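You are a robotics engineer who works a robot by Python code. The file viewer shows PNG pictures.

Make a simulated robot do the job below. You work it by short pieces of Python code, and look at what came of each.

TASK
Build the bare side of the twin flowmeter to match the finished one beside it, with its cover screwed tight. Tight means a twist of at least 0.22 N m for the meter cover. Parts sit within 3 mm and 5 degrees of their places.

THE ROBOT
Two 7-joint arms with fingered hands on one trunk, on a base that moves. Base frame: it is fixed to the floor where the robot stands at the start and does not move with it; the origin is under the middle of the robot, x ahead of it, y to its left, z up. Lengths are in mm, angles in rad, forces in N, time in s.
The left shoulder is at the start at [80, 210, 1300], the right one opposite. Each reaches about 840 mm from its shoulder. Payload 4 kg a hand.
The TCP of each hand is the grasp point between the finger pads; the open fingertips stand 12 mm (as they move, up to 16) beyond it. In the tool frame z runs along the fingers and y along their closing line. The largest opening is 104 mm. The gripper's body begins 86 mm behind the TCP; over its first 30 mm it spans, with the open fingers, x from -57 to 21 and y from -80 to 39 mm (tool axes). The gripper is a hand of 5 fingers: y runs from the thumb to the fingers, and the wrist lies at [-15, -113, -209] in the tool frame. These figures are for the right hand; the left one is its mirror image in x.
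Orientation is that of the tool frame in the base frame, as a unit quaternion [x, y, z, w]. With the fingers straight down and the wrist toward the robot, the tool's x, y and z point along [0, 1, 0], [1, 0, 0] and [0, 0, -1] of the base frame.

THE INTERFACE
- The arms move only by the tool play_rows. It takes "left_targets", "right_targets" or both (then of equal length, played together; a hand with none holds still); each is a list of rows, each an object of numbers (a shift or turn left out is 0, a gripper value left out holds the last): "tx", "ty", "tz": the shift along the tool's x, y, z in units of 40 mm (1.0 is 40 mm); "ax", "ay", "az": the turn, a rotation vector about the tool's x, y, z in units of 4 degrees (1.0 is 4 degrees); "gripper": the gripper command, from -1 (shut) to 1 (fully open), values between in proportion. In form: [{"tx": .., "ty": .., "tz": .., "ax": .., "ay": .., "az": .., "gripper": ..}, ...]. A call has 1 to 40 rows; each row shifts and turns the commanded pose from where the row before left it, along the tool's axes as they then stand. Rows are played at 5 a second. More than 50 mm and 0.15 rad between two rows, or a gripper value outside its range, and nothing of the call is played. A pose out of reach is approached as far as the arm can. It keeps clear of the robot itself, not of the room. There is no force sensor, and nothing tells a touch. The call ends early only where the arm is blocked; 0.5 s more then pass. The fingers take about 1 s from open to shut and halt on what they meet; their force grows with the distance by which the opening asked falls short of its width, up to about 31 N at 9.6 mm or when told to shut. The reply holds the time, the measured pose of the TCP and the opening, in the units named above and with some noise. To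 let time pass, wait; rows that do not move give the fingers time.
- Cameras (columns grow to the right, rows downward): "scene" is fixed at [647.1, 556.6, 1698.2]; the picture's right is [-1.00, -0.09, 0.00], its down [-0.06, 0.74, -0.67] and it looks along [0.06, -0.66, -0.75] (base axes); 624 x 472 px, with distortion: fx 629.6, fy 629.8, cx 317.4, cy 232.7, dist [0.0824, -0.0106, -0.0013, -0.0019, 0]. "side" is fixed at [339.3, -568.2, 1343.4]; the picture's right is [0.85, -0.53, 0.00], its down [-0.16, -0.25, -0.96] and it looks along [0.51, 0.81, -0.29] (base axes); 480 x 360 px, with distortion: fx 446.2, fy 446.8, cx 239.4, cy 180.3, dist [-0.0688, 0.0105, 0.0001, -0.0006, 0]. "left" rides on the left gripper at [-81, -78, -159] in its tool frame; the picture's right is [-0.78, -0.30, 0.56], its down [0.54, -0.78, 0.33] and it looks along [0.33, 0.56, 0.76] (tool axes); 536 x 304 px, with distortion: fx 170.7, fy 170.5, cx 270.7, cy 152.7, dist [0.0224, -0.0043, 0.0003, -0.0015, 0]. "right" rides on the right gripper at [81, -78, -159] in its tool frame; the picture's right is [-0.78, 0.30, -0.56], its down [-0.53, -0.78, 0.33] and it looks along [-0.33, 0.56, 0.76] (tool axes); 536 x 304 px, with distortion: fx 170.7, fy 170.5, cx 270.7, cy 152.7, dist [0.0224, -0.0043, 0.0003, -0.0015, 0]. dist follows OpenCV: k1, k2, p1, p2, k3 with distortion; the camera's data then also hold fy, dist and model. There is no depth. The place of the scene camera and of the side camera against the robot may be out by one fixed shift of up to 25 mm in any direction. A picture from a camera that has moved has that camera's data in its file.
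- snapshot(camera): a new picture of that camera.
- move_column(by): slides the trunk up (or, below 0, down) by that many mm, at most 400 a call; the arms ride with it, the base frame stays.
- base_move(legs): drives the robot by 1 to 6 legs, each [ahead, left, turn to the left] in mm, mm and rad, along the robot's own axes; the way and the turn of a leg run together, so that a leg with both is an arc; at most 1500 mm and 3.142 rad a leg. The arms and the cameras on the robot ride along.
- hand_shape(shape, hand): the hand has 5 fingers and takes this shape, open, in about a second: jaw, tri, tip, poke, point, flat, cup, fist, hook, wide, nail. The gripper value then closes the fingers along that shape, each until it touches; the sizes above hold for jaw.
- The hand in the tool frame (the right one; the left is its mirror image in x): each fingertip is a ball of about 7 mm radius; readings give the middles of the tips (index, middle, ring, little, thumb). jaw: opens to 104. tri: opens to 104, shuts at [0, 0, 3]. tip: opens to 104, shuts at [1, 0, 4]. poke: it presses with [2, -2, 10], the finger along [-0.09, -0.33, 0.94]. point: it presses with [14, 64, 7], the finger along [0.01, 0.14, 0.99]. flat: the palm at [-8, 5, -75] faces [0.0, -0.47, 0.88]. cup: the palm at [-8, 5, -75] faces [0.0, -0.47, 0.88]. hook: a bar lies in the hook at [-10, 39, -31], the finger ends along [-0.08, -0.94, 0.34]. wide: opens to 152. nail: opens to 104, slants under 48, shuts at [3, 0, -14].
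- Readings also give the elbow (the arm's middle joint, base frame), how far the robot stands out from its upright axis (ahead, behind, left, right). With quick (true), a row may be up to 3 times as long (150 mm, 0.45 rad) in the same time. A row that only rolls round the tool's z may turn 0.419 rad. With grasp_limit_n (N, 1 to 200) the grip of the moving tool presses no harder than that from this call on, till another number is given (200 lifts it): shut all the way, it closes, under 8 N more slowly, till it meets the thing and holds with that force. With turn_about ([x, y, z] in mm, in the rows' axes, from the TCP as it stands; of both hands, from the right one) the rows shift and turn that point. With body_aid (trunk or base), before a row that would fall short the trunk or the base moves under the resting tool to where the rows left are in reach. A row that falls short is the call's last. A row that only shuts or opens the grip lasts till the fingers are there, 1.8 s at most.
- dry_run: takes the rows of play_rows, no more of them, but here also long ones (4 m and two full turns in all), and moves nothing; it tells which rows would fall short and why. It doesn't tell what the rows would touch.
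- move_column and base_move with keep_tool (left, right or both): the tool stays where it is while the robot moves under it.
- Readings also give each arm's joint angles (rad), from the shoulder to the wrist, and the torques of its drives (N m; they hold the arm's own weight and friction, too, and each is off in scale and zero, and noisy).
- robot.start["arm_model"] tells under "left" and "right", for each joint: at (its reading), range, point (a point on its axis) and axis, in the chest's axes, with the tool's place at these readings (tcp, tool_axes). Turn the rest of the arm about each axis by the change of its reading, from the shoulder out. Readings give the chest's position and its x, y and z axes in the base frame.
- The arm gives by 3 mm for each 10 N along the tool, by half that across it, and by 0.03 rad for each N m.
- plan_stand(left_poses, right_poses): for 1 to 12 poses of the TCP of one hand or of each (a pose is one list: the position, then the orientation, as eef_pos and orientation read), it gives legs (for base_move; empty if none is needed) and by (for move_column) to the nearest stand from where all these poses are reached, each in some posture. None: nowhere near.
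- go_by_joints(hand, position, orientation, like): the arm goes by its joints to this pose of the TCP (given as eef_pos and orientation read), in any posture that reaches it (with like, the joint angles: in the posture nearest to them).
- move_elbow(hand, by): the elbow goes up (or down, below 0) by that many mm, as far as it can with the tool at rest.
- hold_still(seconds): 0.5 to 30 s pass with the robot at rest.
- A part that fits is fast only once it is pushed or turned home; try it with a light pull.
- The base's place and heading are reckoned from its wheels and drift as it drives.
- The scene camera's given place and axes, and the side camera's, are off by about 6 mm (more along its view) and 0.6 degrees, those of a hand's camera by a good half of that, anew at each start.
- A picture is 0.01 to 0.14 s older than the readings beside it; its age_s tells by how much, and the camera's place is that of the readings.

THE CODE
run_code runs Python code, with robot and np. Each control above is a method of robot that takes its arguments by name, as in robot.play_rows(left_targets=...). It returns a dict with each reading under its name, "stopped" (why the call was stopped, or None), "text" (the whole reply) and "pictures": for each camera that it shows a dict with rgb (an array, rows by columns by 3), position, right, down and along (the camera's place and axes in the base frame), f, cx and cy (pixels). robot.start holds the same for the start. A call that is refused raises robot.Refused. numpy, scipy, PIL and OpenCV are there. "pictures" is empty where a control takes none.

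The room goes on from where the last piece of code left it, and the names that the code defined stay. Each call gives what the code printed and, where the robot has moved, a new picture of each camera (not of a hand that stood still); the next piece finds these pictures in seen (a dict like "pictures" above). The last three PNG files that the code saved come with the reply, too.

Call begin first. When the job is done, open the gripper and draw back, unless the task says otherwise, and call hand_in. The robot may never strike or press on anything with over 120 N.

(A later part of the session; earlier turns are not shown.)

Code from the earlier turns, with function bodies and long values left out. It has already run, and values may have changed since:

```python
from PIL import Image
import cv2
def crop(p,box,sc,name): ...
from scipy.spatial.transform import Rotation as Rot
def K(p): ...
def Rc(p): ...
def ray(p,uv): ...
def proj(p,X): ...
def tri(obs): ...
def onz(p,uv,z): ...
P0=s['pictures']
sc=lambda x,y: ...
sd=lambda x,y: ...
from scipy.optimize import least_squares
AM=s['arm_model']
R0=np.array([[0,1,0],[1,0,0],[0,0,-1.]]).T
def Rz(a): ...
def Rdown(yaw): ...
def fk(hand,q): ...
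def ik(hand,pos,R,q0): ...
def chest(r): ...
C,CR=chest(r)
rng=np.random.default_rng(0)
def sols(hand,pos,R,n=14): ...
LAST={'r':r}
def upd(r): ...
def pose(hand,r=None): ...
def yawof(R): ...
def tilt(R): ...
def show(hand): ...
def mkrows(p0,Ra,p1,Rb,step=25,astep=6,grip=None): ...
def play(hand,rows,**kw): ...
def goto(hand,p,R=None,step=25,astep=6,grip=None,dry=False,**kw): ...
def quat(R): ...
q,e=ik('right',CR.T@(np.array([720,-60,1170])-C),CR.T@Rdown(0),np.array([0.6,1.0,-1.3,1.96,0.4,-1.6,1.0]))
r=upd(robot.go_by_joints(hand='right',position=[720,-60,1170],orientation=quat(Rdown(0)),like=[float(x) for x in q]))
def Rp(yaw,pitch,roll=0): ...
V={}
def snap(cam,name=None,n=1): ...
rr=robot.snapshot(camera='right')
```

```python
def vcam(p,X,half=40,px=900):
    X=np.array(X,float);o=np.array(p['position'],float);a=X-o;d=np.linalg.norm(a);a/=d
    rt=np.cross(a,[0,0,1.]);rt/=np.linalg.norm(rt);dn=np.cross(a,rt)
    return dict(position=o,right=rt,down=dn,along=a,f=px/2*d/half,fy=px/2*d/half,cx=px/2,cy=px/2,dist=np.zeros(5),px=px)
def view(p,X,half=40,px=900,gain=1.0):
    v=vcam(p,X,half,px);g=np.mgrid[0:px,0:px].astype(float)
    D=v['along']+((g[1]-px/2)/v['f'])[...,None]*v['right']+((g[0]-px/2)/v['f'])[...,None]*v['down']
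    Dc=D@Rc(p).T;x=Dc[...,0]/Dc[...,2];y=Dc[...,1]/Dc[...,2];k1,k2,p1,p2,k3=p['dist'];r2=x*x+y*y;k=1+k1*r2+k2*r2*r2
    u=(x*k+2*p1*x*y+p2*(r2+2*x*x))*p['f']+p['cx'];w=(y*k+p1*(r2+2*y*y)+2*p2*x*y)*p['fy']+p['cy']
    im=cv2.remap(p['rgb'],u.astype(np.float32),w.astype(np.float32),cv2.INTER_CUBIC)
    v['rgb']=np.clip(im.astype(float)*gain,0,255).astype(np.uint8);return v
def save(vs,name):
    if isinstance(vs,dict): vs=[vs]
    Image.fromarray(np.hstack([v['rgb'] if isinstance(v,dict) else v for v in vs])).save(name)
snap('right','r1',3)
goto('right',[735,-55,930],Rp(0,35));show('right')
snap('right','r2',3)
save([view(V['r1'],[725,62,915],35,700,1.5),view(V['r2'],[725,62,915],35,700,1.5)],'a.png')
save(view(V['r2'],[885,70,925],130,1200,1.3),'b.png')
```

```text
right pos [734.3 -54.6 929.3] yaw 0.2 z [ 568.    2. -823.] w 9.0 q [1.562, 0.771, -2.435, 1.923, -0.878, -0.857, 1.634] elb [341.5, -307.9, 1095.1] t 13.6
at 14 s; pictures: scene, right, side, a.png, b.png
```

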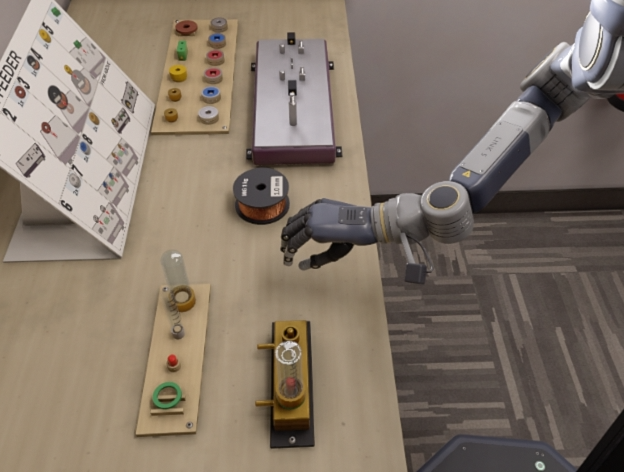

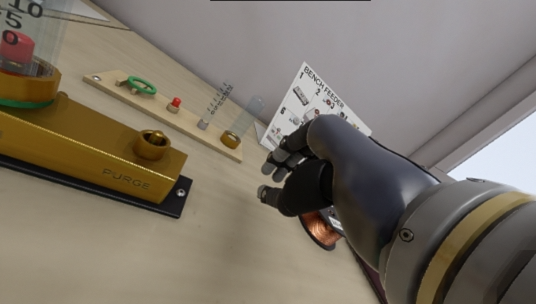

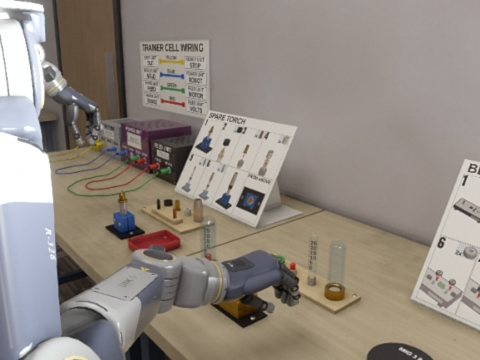

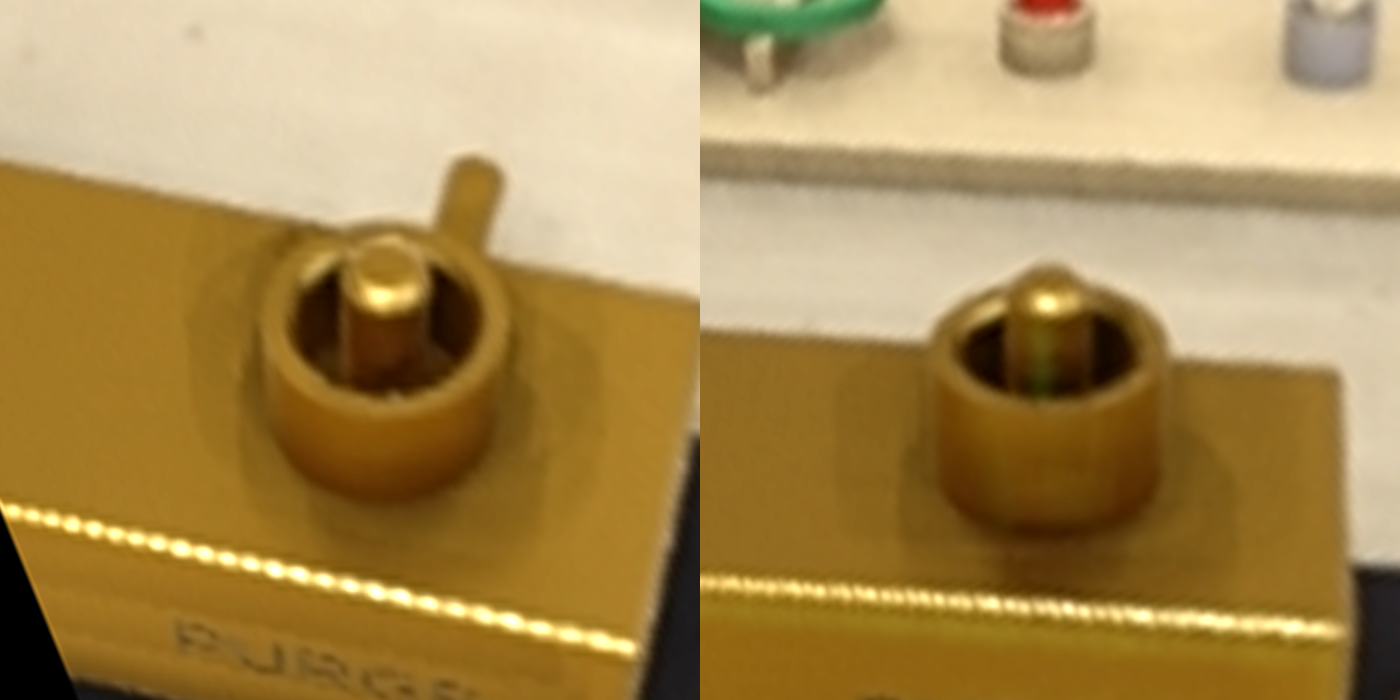

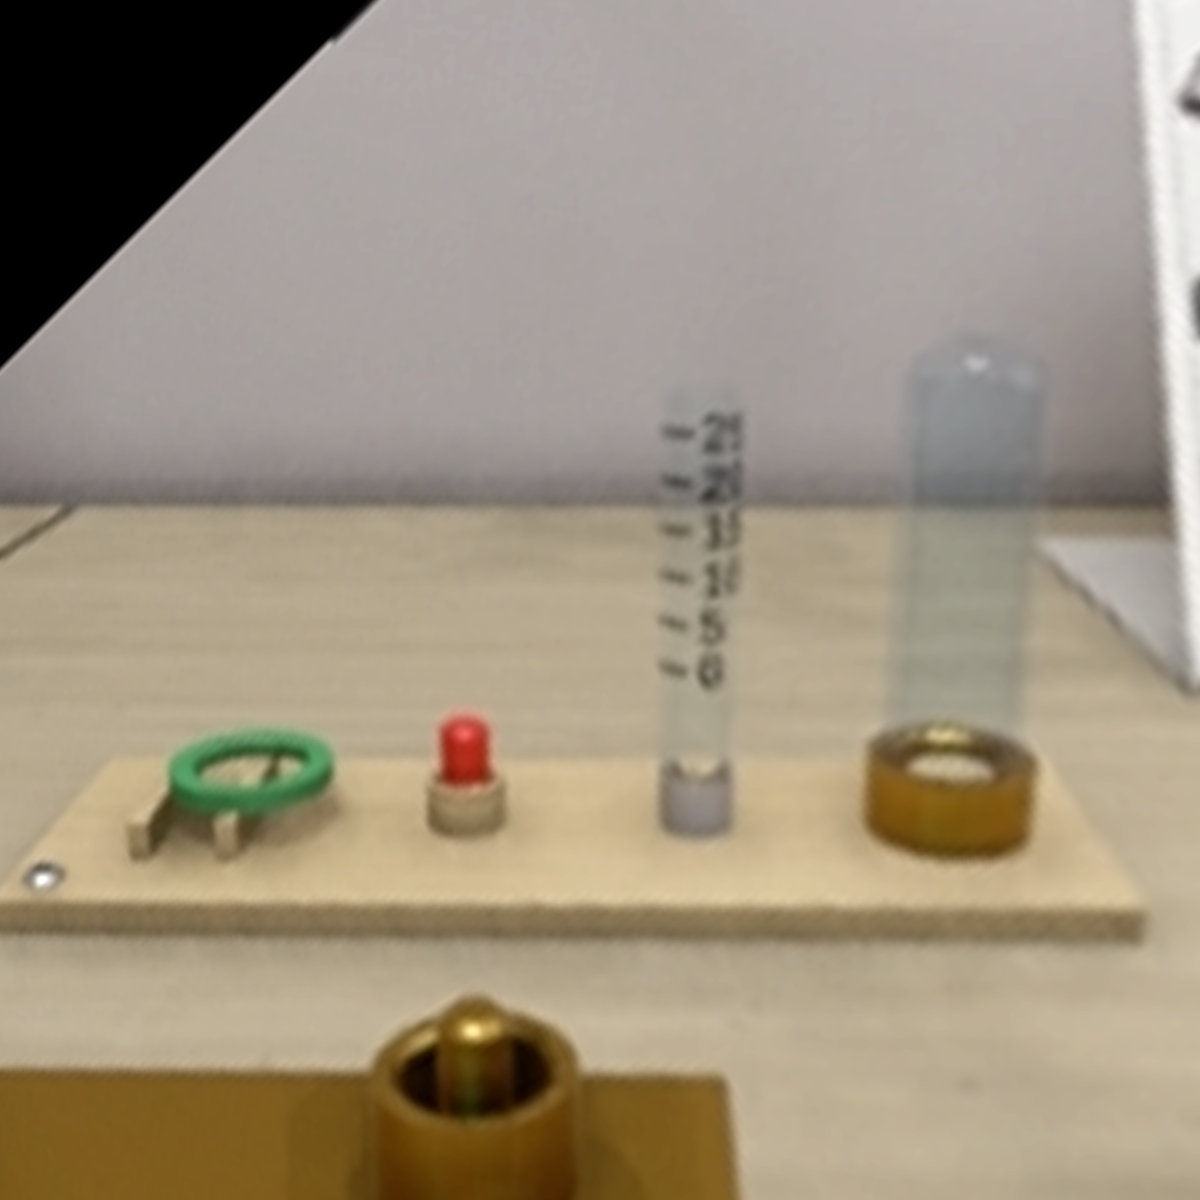

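```python
goto('right',[735,-55,1080],Rp(0,20))
goto('right',[880,-20,1090],Rp(0,0));show('right')
snap('right','r3',3)
print(goto('left',[735,270,1080],Rp(-10,45),dry=True))
goto('left',[735,270,1080],Rp(-10,45));show('left')
snap('left','l1',3)
print(goto('left',[735,270,960],Rp(-10,45),dry=True))
save(view(V['r3'],[885,70,915],120,1200,1.3),'a.png')
save(view(V['l1'],[715,153,950],80,1000,1.3),'b.png')
```

```text
right pos [ 879.6  -19.5 1088. ] yaw 0.0 z [    3.     0. -1000.] w 9.0 q [0.586, 1.307, -1.286, 1.504, 0.801, -1.381, 0.824] elb [585.5, -262.0, 1217.1] t 17.7
every row is in reach
left fingertips at the last pose, as now bent (base frame): [[744.0, 264.0, 1084.0], [747.0, 281.0, 1084.0], [747.0, 297.0, 1087.0], [743.0, 313.0, 1097.0], [727.0, 273.0, 1067.0]]
left pos [ 732.4  273.6 1076.1] yaw -10.0 z [ 694. -118. -711.] w 8.5 q [1.189, -0.648, -0.812, 2.274, 0.719, -0.829, -1.159] elb [269.1, 160.5, 1068.6] t 21.3
every row is in reach
left fingertips at the last pose, as now bent (base frame): [[747.0, 260.0, 968.0], [750.0, 276.0, 968.0], [750.0, 293.0, 971.0], [746.0, 309.0, 981.0], [730.0, 269.0, 951.0]]
at 21 s; pictures: scene, right, left, side, a.png, b.png
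```

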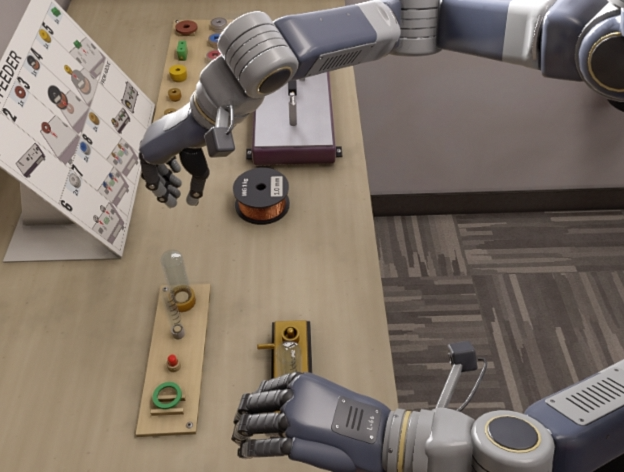

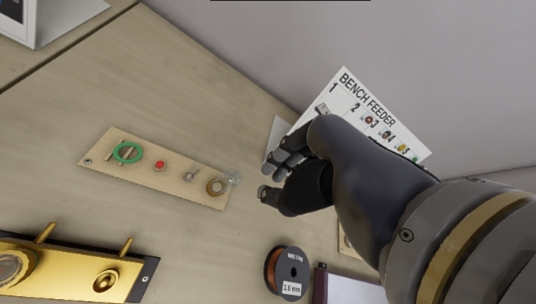

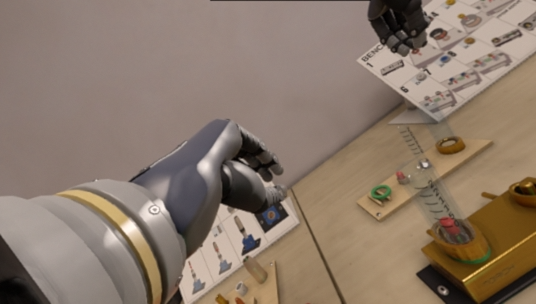

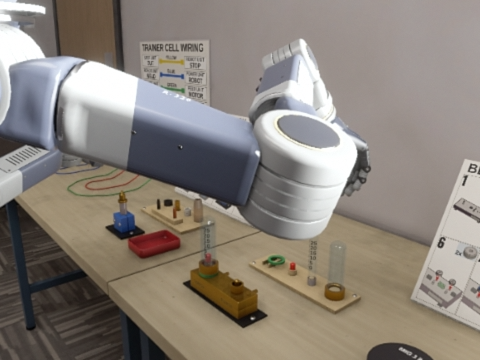

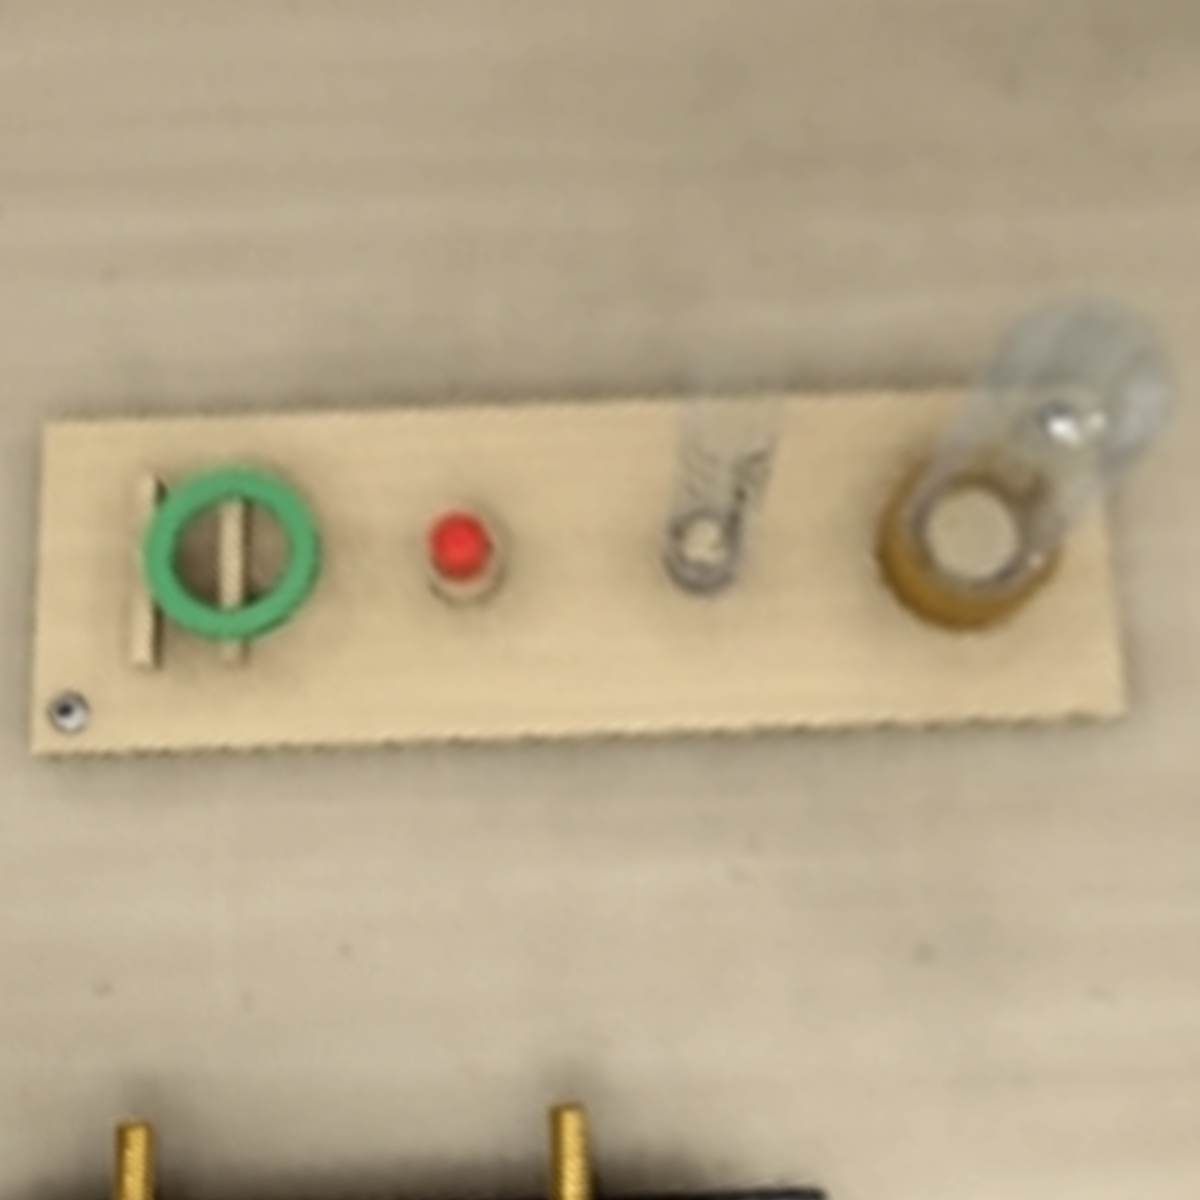

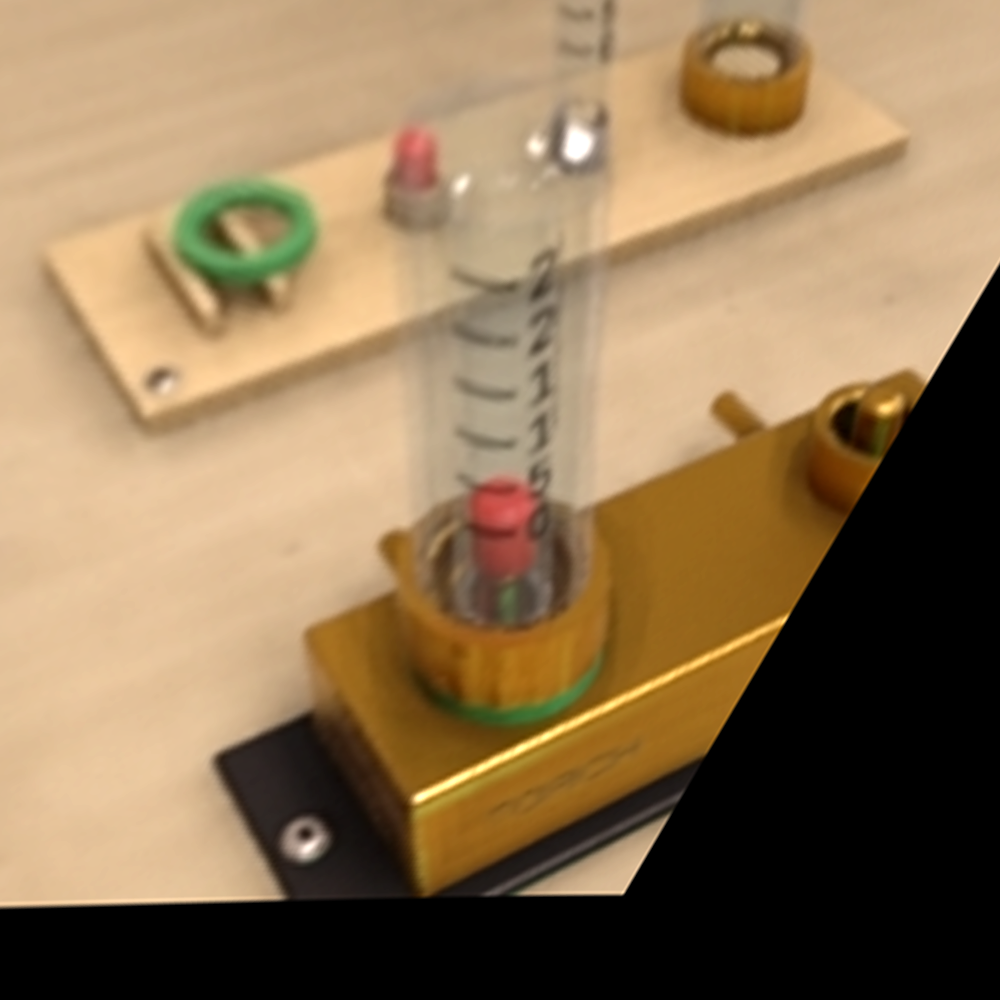

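```python
goto('left',[745,265,955],Rp(-10,45));show('left')
snap('left','l2',3)
goto('right',[880,10,1045],Rp(0,30));show('right')
snap('right','r4',3)
save([view(V['l2'],[715,153,960],75,1000,1.3)],'a.png')
save(view(V['r4'],[885,70,915],120,1200,1.3),'b.png')
```

```text
left pos [746.5 262.2 955.2] yaw -9.9 z [ 701. -127. -702.] w 8.5 q [1.208, -0.656, -0.665, 1.868, 1.234, -0.726, -1.765] elb [277.0, 154.3, 1067.8] t 23.4
right pos [ 880.6   11.3 1045.4] yaw -0.2 z [ 500.   -1. -866.] w 9.0 q [0.707, 1.0, -1.592, 1.747, -0.068, -1.103, 1.26] elb [533.7, -266.9, 1137.6] t 25.6
at 26 s; pictures: scene, right, left, side, a.png, b.png
```

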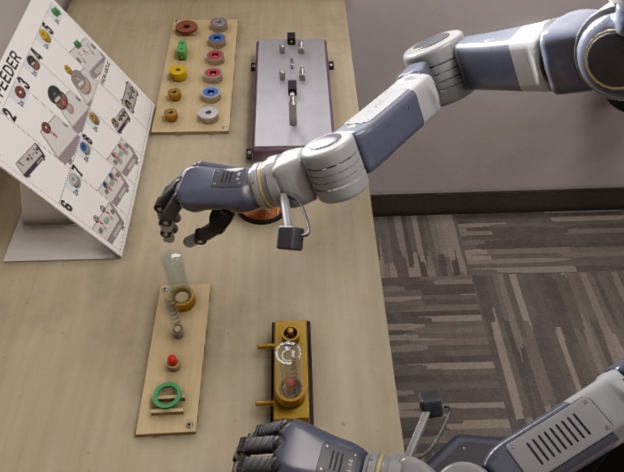

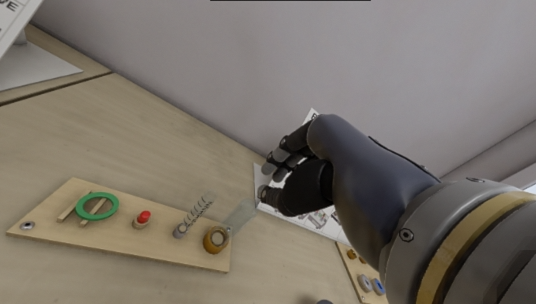

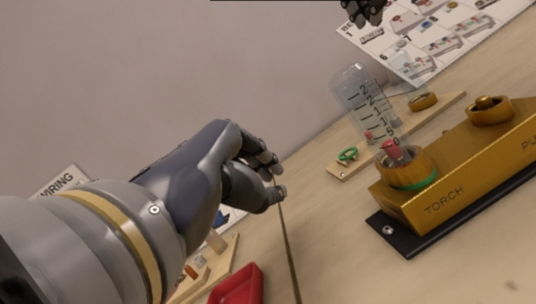

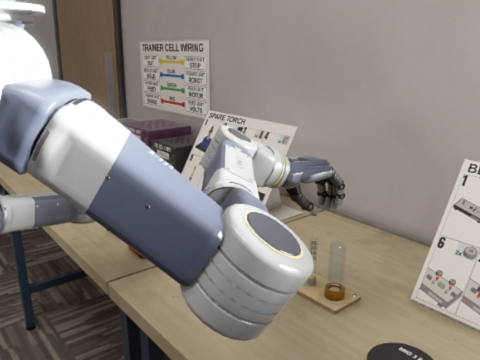

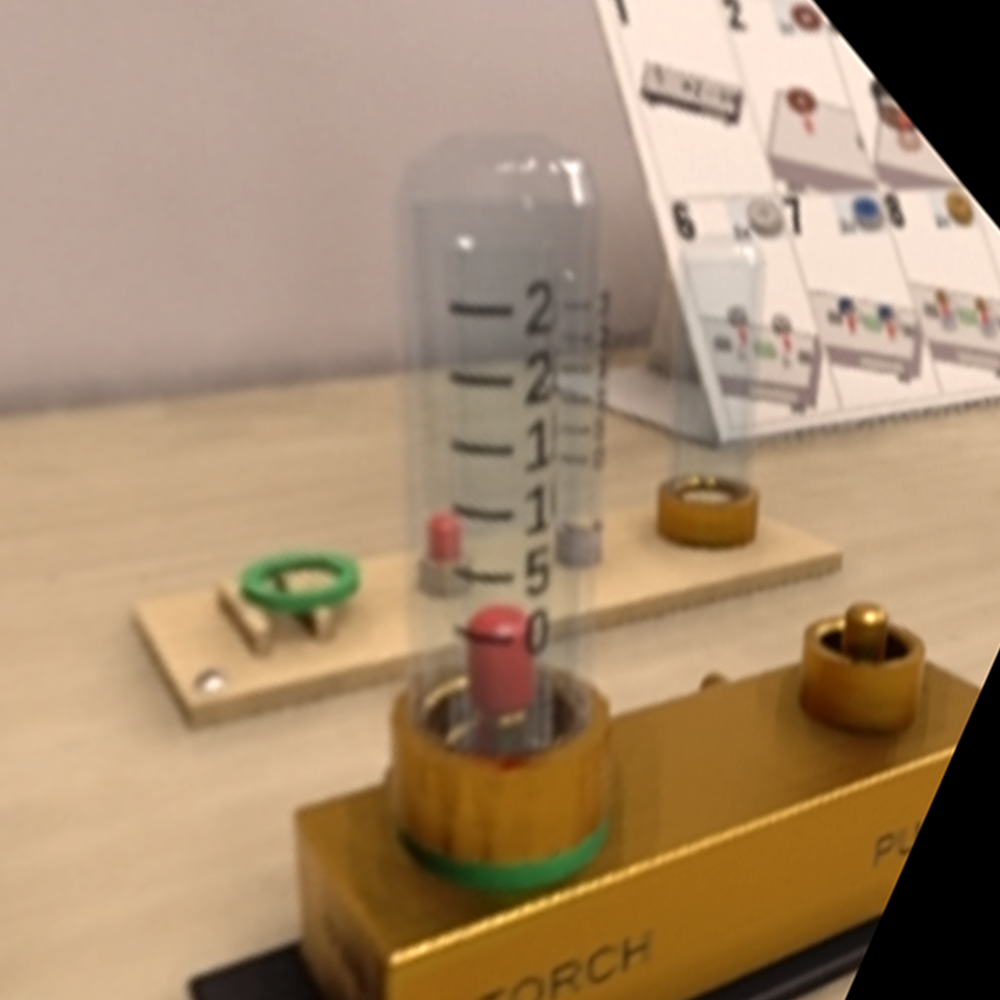

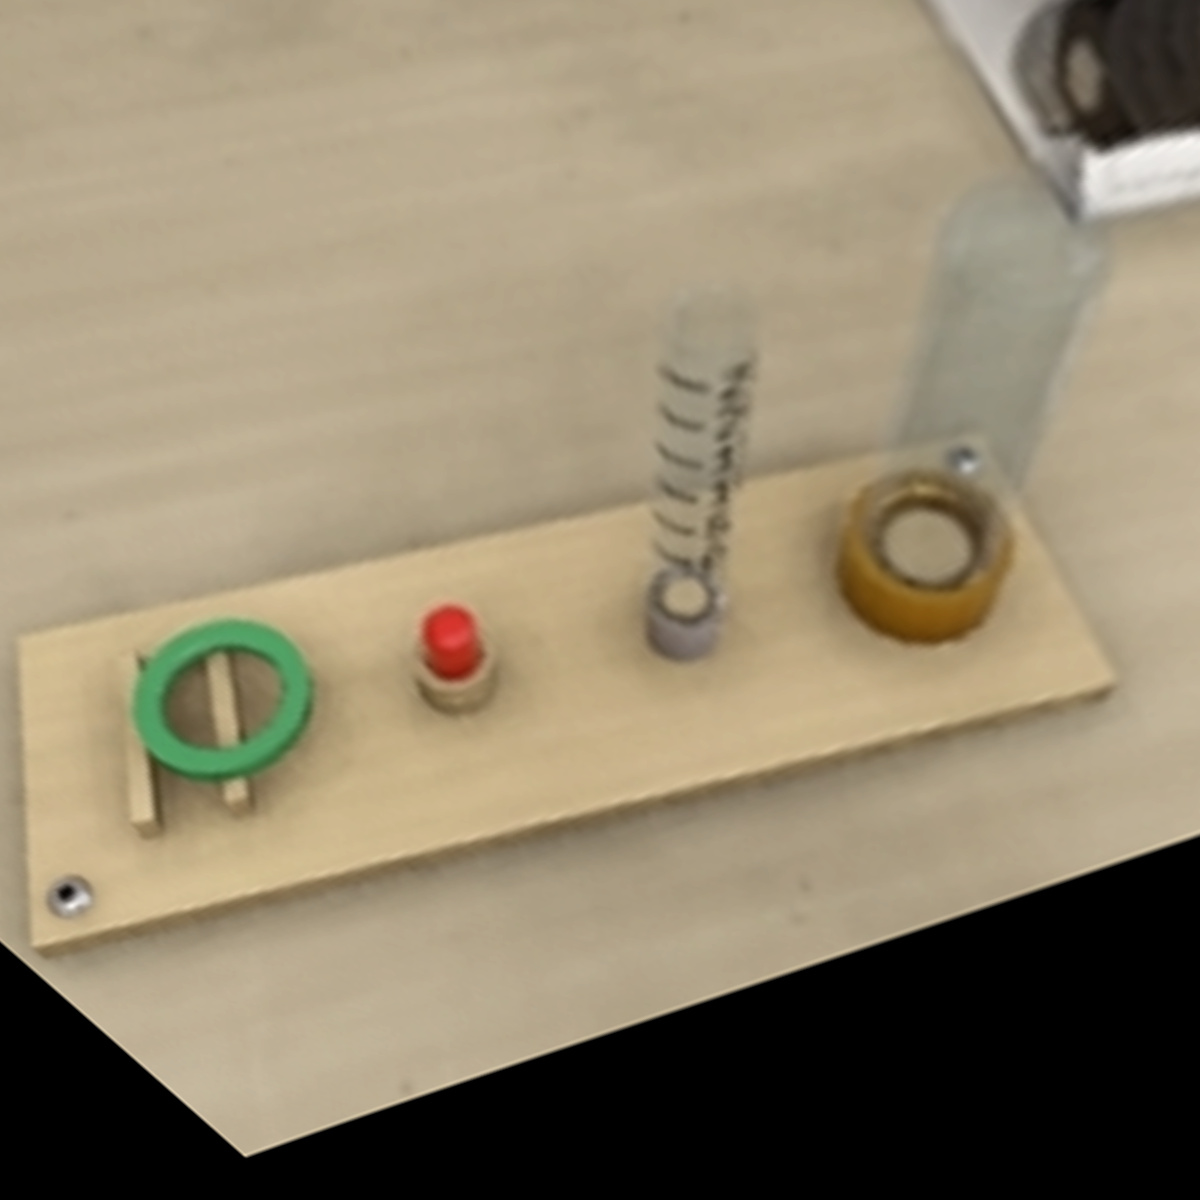

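```python
goto('right',[880,10,1090],Rp(0,15))
print(goto('right',[870,70,1075],Rp(45,10),dry=True))
goto('right',[870,70,1075],Rp(45,10));show('right');snap('right','r5',3)
goto('right',[770,-20,1070],Rp(-35,10));show('right');snap('right','r6',3)
goto('right',[760,20,1060],Rp(0,0));show('right');snap('right','r7',3)
save([V['r5'],V['r6']],'a.png')
save([view(V[k],[888,47,960],40,500,1.3) for k in ('r3','r4','r5')],'b.png')
```

```text
every row is in reach
right fingertips at the last pose, as now bent (base frame): [[875.0, 84.0, 1073.0], [886.0, 72.0, 1073.0], [898.0, 61.0, 1077.0], [909.0, 49.0, 1089.0], [861.0, 62.0, 1069.0]]
right pos [ 870.4   70.4 1074.3] yaw 44.9 z [ 125.  125. -984.] w 9.0 q [0.611, 1.292, -1.388, 1.456, 1.257, -0.89, 0.014] elb [577.2, -268.7, 1215.4] t 29.2
right pos [ 769.9  -19.9 1071.7] yaw -35.1 z [ 144. -105. -984.] w 9.0 q [0.48, 1.173, -1.447, 1.894, 0.374, -2.016, 1.662] elb [591.8, -232.1, 1182.1] t 32.5
right pos [ 758.3   19.9 1058.3] yaw -0.2 z [   -3.     6. -1000.] w 9.0 q [0.654, 1.187, -1.428, 1.95, 0.656, -1.578, 1.143] elb [563.6, -272.9, 1187.8] t 34.3
at 34 s; pictures: scene, right, side, a.png, b.png
```

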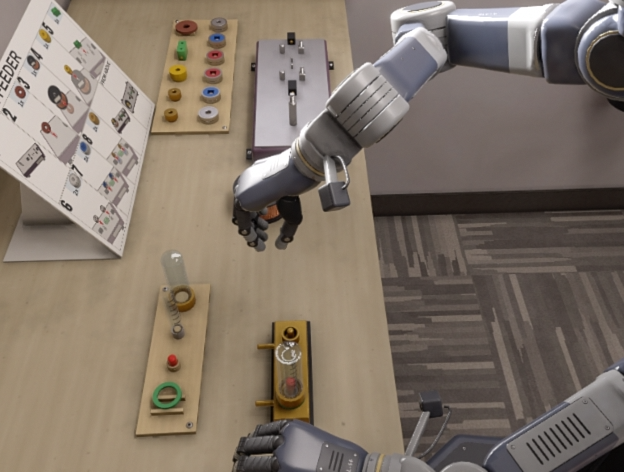

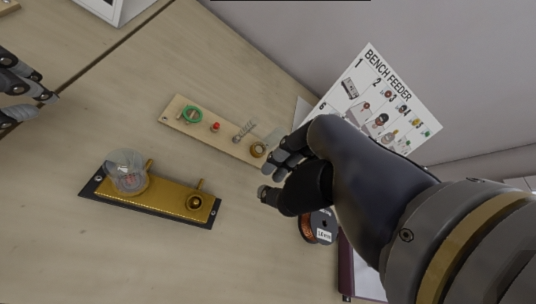

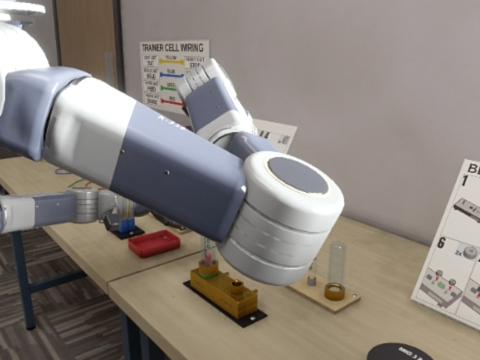

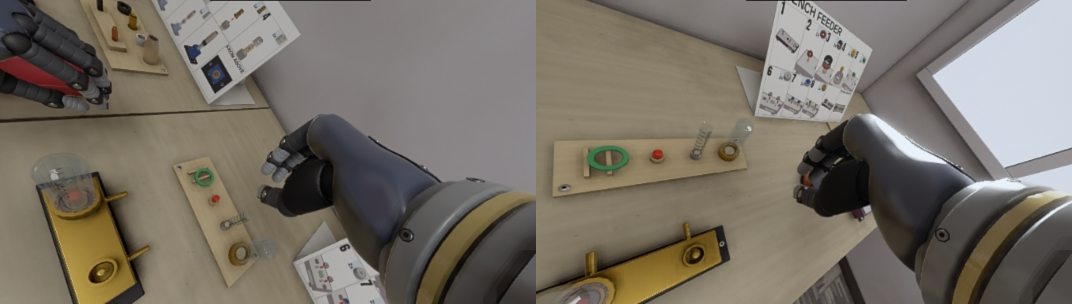

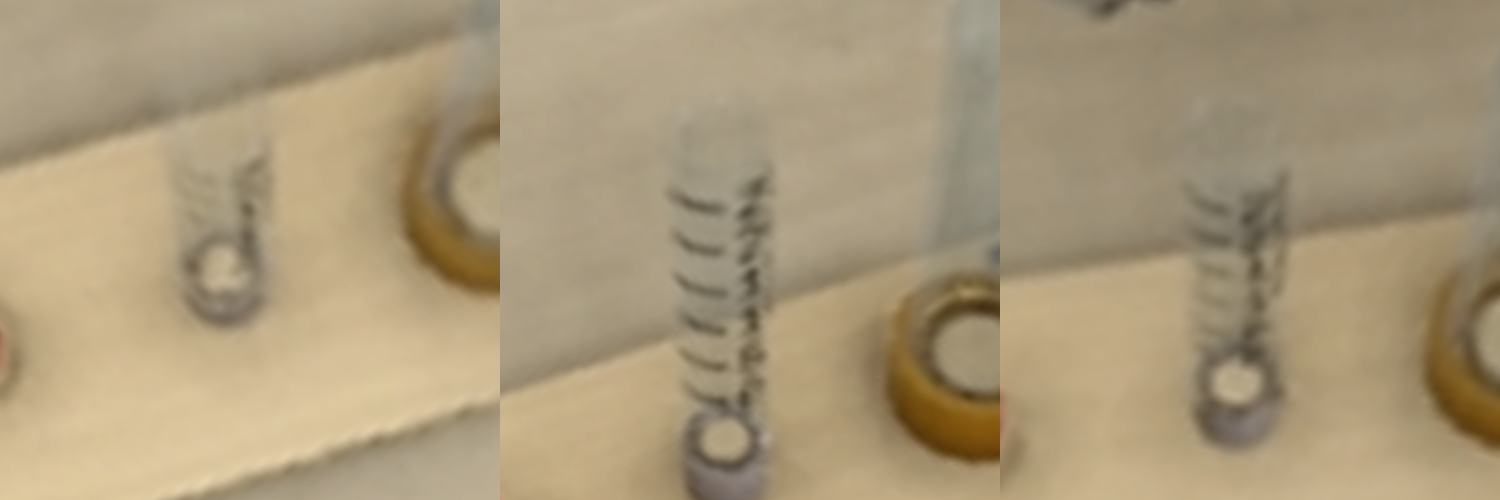

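```python
vb=lambda k,X,h,px: vcam(V[k],X,h,px)
a2=vb('r2',[885,70,925],130,1200);a3=vb('r3',[885,70,915],120,1200);a4=vb('r4',[885,70,915],120,1200);b1=vb('l1',[715,153,950],80,1000);b2=vb('l2',[715,153,960],75,1000)
print('scrB',tri([(a2,(43,877)),(a3,(69,711)),(a4,(70,896))]))
print('ring',tri([(a2,(252,770)),(a3,(231,553)),(a4,(223,698))]))
print('floattop',tri([(a2,(464,722)),(a3,(459,540)),(a4,(448,622))]))
print('foot top',tri([(a2,(697,770)),(a3,(702,545)),(a4,(686,598))]))
print('cover ring top',tri([(a2,(952,752)),(a3,(975,525)),(a4,(928,535))]))
print('board c1',tri([(a2,(1146,912)),(a3,(1125,712)),(a4,(1114,682))]))
print('board c2',tri([(a3,(45,422)),(a4,(18,637)),(a2,(115,762))]))
print('L scrB',tri([(b1,(160,380)),(b2,(210,681))]),'ring',tri([(b1,(246,230)),(b2,(300,582))]))
c1=vb('r1',[725,62,915],35,700);c2=vb('r2',[725,62,915],35,700)
print('boss top',tri([(c1,(385,318)),(c2,(350,347))]))
print('pin top',tri([(c1,(386,262)),(c2,(350,283))]))
print('L boss',tri([(b1,(872,420)),(b2,(863,640))]))
def ortho(p,X,half=15,res=0.1):
    n=int(round(2*half/res));g=(np.mgrid[0:n,0:n]+.5)*res-half
    Pw=np.stack([X[0]-g[0],X[1]-g[1],np.full((n,n),X[2],float)],-1).reshape(-1,3)
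    Xc=(Pw-p['position'])@Rc(p).T
    x=Xc[:,0]/Xc[:,2];y=Xc[:,1]/Xc[:,2];k1,k2,p1,p2,k3=p['dist'];r2=x*x+y*y;k=1+k1*r2+k2*r2*r2
    u=(x*k+2*p1*x*y+p2*(r2+2*x*x))*p['f']+p['cx'];w=(y*k+p1*(r2+2*y*y)+2*p2*x*y)*p['fy']+p['cy']
    u[(Xc[:,2]<1)|(r2>5)]=-10
    return cv2.remap(p['rgb'],u.reshape(n,n).astype(np.float32),w.reshape(n,n).astype(np.float32),cv2.INTER_CUBIC),Pw.reshape(n,n,3)
print(onz(V['r7'],(213,213),872),onz(V['r7'],(98,178),872),onz(V['r4'],proj(V['r4'],onz(a4,(963,459),875)),875))
```

```text
scrB (array([860.71, 190.23, 862.14]), [2.2, 1.4, 1.5])
ring (array([898.02, 155.16, 874.53]), [1.7, 1.0, 1.5])
floattop (array([901.71, 102.9 , 888.57]), [2.0, 0.9, 1.4])
foot top (array([908.46,  48.49, 876.82]), [1.4, 1.0, 2.1])
cover ring top (array([916.36, -11.25, 881.29]), [1.1, 1.4, 2.1])
board c1 (array([881.47, -50.93, 860.91]), [1.4, 1.1, 2.0])
board c2 (array([930.58, 207.51, 860.17]), [0.7, 1.0, 1.3])
L scrB (array([865.22, 182.76, 862.6 ]), [0.1, 0.1]) ring (array([902.83, 147.55, 873.53]), [0.5, 0.5])
boss top (array([734.4 ,  63.01, 908.79]), [1.2, 1.2])
pin top (array([736.4 ,  63.62, 915.52]), [1.1, 1.1])
L boss (array([742.79,  56.88, 907.55]), [0.2, 0.2])
[739.45  18.65 872.  ] [718.15 194.62 872.  ] [940.61 -30.06 875.  ]
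at 34 s; pictures: none, as the robot has not moved
```

```python
V['sc']=P0['scene'];V['sd']=P0['side']
LM={'scrB':[861,190,862],'ring':[898,155,875],'scrA':[952,-34,862],'pl1':[742,16,860],'pl2':[720,197,860]}
names=['r1','r2','r3','r4','r5','r6','r7','l1','l2','sc','sd']
def montage(names,LM,V=V,half=24):
    rows=[]
    for l,X in LM.items():
        row=[]
        for k in names:
            im=ortho(V[k],X,half,half*2/130)[0].copy()
            im[65,:]=im[65,:]//2;im[:,65]=im[:,65]//2
            cv2.putText(im,k,(2,12),0,.45,(0,0,255));row.append(im)
        rows.append(np.hstack(row))
    return np.vstack(rows)
save([montage(names,LM)],'a.png')
```

```text
at 34 s; pictures: a.png
```

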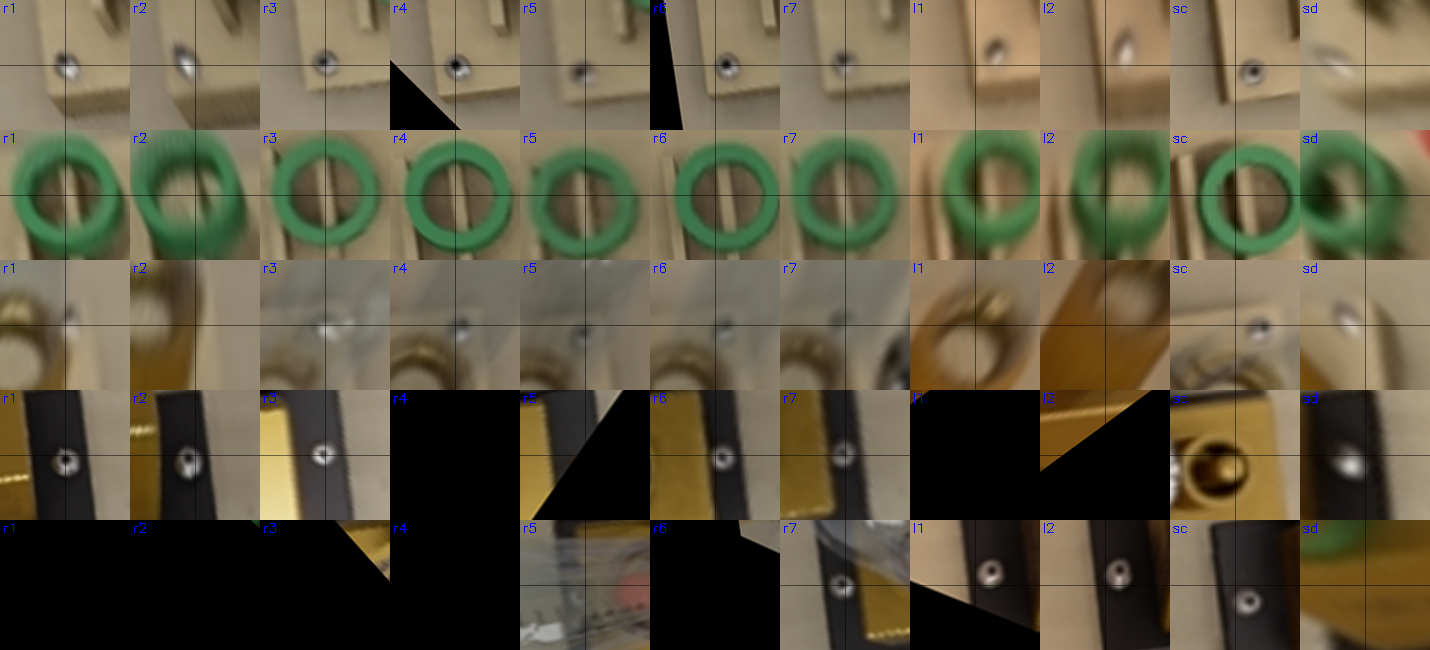

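```python
clicks={'scrB':dict(r1=(66,66),r2=(55,63),r3=(66,63),r4=(67,67),r5=(63,73),r6=(77,67),r7=(65,63),l1=(86,52),l2=(85,50),sc=(82,71),sd=(33,61)),
'scrA':dict(r4=(70,68),r5=(63,74),r6=(74,69),r7=(59,62),sc=(90,68),sd=(48,58),r1=(69,59)),
'pl1':dict(r1=(66,72),r2=(58,72),r3=(63,65),r6=(72,67),r7=(64,64),sd=(49,74)),
'pl2':dict(r7=(62,66),l1=(80,53),l2=(79,53),sc=(78,82))}
OBS=[]
for l,dd in clicks.items():
    for k,(u,v) in dd.items():
        X=np.array(LM[l],float)+[-(v-65)*48/130,-(u-65)*48/130,0];OBS.append((l,k,proj(V[k],X)))
def green(im):
    f=im.astype(float);return (f[...,1]-f[...,0])/(f.sum(-1)/3+20)
from scipy import ndimage as ndi
def blobc(p,X,fn,thr,half=30,fill=True):
    v=view(p,X,half,400);m=fn(v['rgb'])>thr
    lab,n=ndi.label(m);m=lab==(np.argmax(np.bincount(lab.ravel())[1:])+1)
    if fill:m=ndi.binary_fill_holes(m)
    yy,xx=np.nonzero(m);o,d=ray(v,(xx.mean(),yy.mean()));return proj(p,o+d*200),m
for k in names: OBS.append(('ring',k,blobc(V[k],LM['ring'],green,0.1)[0]))
def add(l,k,v,uv):
    o,d=ray(v,uv);OBS.append((l,k,proj(V[k],o+d*200)))
add('boss','r1',c1,(385,318));add('boss','r2',c2,(350,347));add('boss','l2',b2,(863,640));LM['boss']=[735,63,909]
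camof=lambda k:{'r':'right','l':'left'}.get(k[0],k[:2])
def corr(p,c):
    R=Rc(p);q=dict(p);q['position']=np.array(p['position'])+R.T@c[:3];Rn=Rot.from_rotvec(c[3:]).as_matrix()@R
    q['right'],q['down'],q['along']=Rn;return q
def BA(OBS,sp=0.3,sr=0.001):
    cams=['right','left','sc','sd'];ls=sorted({o[0] for o in OBS});vs=sorted({o[1] for o in OBS if o[1][0] in 'rl'})
    def unpack(x):
        c={k:x[6*i:6*i+6]*[1,1,1,.001,.001,.001] for i,k in enumerate(cams)};o=24
        L={l:x[o+3*i:o+3*i+3] for i,l in enumerate(ls)};o+=3*len(ls)
        W={k:x[o+6*i:o+6*i+6]*[1,1,1,.001,.001,.001] for i,k in enumerate(vs)};return c,L,W
    def res(x,pr=True):
        c,L,W=unpack(x);PP={k:corr(V[k],c[camof(k)]+W.get(k,0)) for k in {o[1] for o in OBS}}
        e=[(proj(PP[k],L[l])-uv)/0.25 for l,k,uv in OBS]
        if not pr: return np.array(e)*.25
        e+=[c[k]/np.array([2.5]*3+[.005]*3) for k in cams[:2]]+[c[k]/np.array([15]*3+[.008]*3) for k in cams[2:]]+[W[k]/np.array([sp]*3+[sr]*3) for k in vs]
        return np.concatenate(e)
    x0=np.r_[np.zeros(24),np.concatenate([LM[l] for l in ls]),np.zeros(6*len(vs))]
    rr=least_squares(res,x0,loss='soft_l1',f_scale=2,max_nfev=30);cov=np.linalg.inv(rr.jac.T@rr.jac)
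    return unpack(rr.x),res(rr.x,False),unpack(np.sqrt(np.diag(cov)))
(CAL,L,W),e,sg=BA(OBS)
for k in CAL: print(k,CAL[k]*[1,1,1,1e3,1e3,1e3],sg[0][k]*[1,1,1,1e3,1e3,1e3])
for l in L: print(l,L[l],sg[1][l])
print('rms',np.sqrt((e**2).mean()));print([(o[0],o[1],x) for o,x in zip(OBS,e) if np.linalg.norm(x)>.45])
for k in W: print(k,W[k]*[1,1,1,1e3,1e3,1e3])
```

```text
right [ 0.75  4.96  2.19  6.61  3.91 -4.93] [1.09 1.18 0.94 2.48 2.59 2.12]
left [-1.54  4.33 -9.06 -0.66  0.82 -5.28] [1.24 1.46 1.25 2.84 2.76 3.6 ]
sc [-4.64  9.15 19.23  0.78 -4.24 -5.9 ] [5.74 4.86 3.57 4.96 5.77 4.58]
sd [-1.11 10.52 14.54  1.18 -6.4  -2.7 ] [4.   4.59 4.27 4.32 3.9  5.04]
boss [732.81  59.36 905.18] [0.79 0.72 1.06]
pl1 [736.85  13.94 856.94] [0.66 0.68 1.01]
pl2 [715.5  194.83 857.59] [0.74 0.74 1.19]
ring [893.74 150.54 871.35] [0.64 0.74 1.02]
scrA [945.61 -37.05 859.71] [0.97 0.89 1.27]
scrB [856.96 185.73 860.22] [0.61 0.73 1.03]
rms 0.13625706170337365
[('scrA', 'r7', array([0.46, 0.3 ])), ('ring', 'r3', array([0.06, 0.48]))]
l1 [-0.02 -0.07  0.01 -0.23  0.21  0.17]
l2 [-0.    0.11 -0.07  0.21 -0.18 -0.37]
r1 [-0.36 -0.22 -0.06  0.04  1.15 -0.78]
r2 [ 0.42  0.24  0.3   0.71 -2.21  0.39]
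r3 [ 0.03  0.3   0.08  0.62 -0.19  1.25]
r4 [-0.05  0.13 -0.06  0.09  0.38  0.56]
r5 [-0.03 -0.17  0.09 -0.9   0.08 -0.35]
r6 [-0.03 -0.38 -0.25 -1.2   0.84 -0.8 ]
r7 [ 0.06  0.13 -0.05  0.72 -0.42 -0.35]
at 34 s; pictures: none, as the robot has not moved
```

```python
U={k:corr(V[k],CAL[camof(k)]+W.get(k,0)) for k in V}
CN={'right':'right','left':'left','scene':'sc','side':'sd'}
def shot(cam,name=None,n=3):
    ps=[robot.snapshot(camera=cam)['pictures'][cam] for i in range(n)]
    p=dict(ps[-1]);p['rgb']=np.mean([q['rgb'].astype(float) for q in ps],0).round().astype(np.uint8)
    for a in ('position','right','down','along'): p[a]=np.mean([q[a] for q in ps],0)
    u=corr(p,CAL[CN[cam]])
    if name: V[name]=p;U[name]=u
    return u
def circ(c,rad,n=48,ax=(0,0,1)):
    ax=np.array(ax,float);ax/=np.linalg.norm(ax);e1=np.cross([0,1,0],ax);e1/=np.linalg.norm(e1);e2=np.cross(ax,e1)
    t=np.linspace(0,2*np.pi,n,endpoint=False)[:,None];return np.array(c,float)+rad*(np.cos(t)*e1+np.sin(t)*e2)
def draw(v,pts,col=(0,0,255),rad=1):
    for u in np.atleast_2d(proj(v,pts)): cv2.circle(v['rgb'],(int(round(u[0])),int(round(u[1]))),rad,col,-1)
    return v
def recl(k,v,uv):
    o,d=ray(v,uv);return (U[k],proj(V[k],o+d*200))
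print('floattop',tri([recl('r2',a2,(464,722)),recl('r3',a3,(459,540)),recl('r4',a4,(448,622))]))
print('foot top',tri([recl('r2',a2,(697,770)),recl('r3',a3,(702,545)),recl('r4',a4,(686,598))]))
print('cover ring top',tri([recl('r2',a2,(952,752)),recl('r3',a3,(975,525)),recl('r4',a4,(928,535))]))
print('board c1',tri([recl('r2',a2,(1146,912)),recl('r3',a3,(1125,712)),recl('r4',a4,(1114,682))]))
print('board c2',tri([recl('r3',a3,(45,422)),recl('r4',a4,(18,637)),recl('r2',a2,(115,762))]))
print('pin top',tri([recl('r1',c1,(386,262)),recl('r2',c2,(350,283)),recl('l2',b2,(866,612))]))
def panel(ks,X,half,curves,px=380,gain=1.4):
    vs=[]
    for k in ks:
        v=view(U[k] if isinstance(k,str) else k,X,half,px,gain)
        for c in curves: draw(v,c)
        vs.append(v['rgb'])
    return np.hstack(vs)
B=L['boss'];G=L['ring']
im1=panel(['r1','r2','l2','r5'],B-[0,0,4],22,[circ(B,12),circ(B,9),circ(B-[0,0,15],12)])
im2=panel(['r2','r4','r6','l2'],G,25,[circ(G+[0,0,2.5],18.5),circ(G+[0,0,2.5],13),circ(G-[0,0,2.5],18.5)])
save([np.vstack([im1,im2])],'a.png')
```

```text
floattop (array([897.99,  98.67, 884.9 ]), [0.2, 0.2, 0.2])
foot top (array([904.38,  44.51, 872.81]), [0.2, 0.8, 0.6])
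cover ring top (array([912.07, -15.07, 876.77]), [0.3, 0.6, 0.8])
board c1 (array([876.8 , -54.23, 856.79]), [0.4, 0.2, 0.3])
board c2 (array([926.99, 202.71, 857.31]), [0.5, 0.4, 0.9])
pin top (array([733.61,  59.48, 912.38]), [0.6, 0.3, 0.9])
at 34 s; pictures: a.png
```

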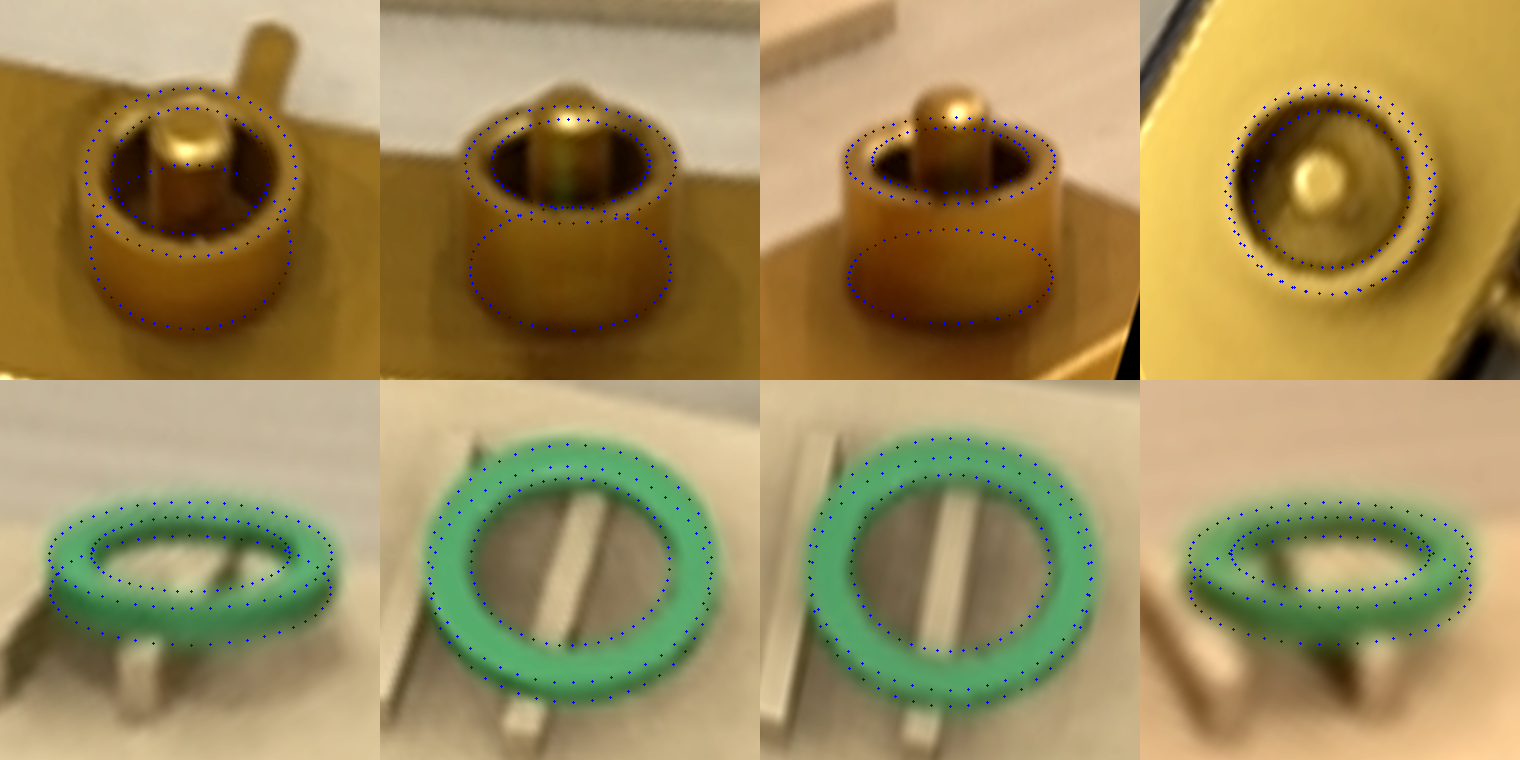

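```python
ims=[]
for k in ['r4','r6','sc']:
    im=ortho(U[k],[G[0],G[1],868.8],30,0.12)[0].copy()
    for d in range(-30,31,10):
        i=int(250+d/.12);im[np.clip(i,0,499),::4]=(0,0,255);im[::4,np.clip(i,0,499)]=(0,0,255)
    ims.append(im)
F=np.array([898,98.7,0]);T=np.array([904.4,44.5,0]);Cv=np.array([912.1,-15.1,0]);Z=lambda z:np.array([0,0,z])
im2=panel(['r2','r4','r6','l1'],F+Z(874),20,[circ(F+Z(883),5),circ(F+Z(868),8.5),circ(F+Z(857.5),8.5)],375)
save([np.vstack([np.hstack(ims),im2])],'a.png')
im1=panel(['r1','r2','r4'],T+Z(915),65,[circ(T+Z(857.5),8,16),circ(T+Z(872),8,16),circ(T+Z(965),8,16),circ(Cv+Z(857.5),18.5,24),circ(Cv+Z(876),18.5,24)],520)
im2=panel(['r1','r2','sd'],Cv+Z(920),70,[circ(T+Z(965),8,16),circ(Cv+Z(857.5),18.5,24),circ(Cv+Z(876),18.5,24),circ(Cv+Z(970),15,24)],520)
save([np.vstack([im1,im2])],'b.png')
```

```text
at 34 s; pictures: a.png, b.png
```

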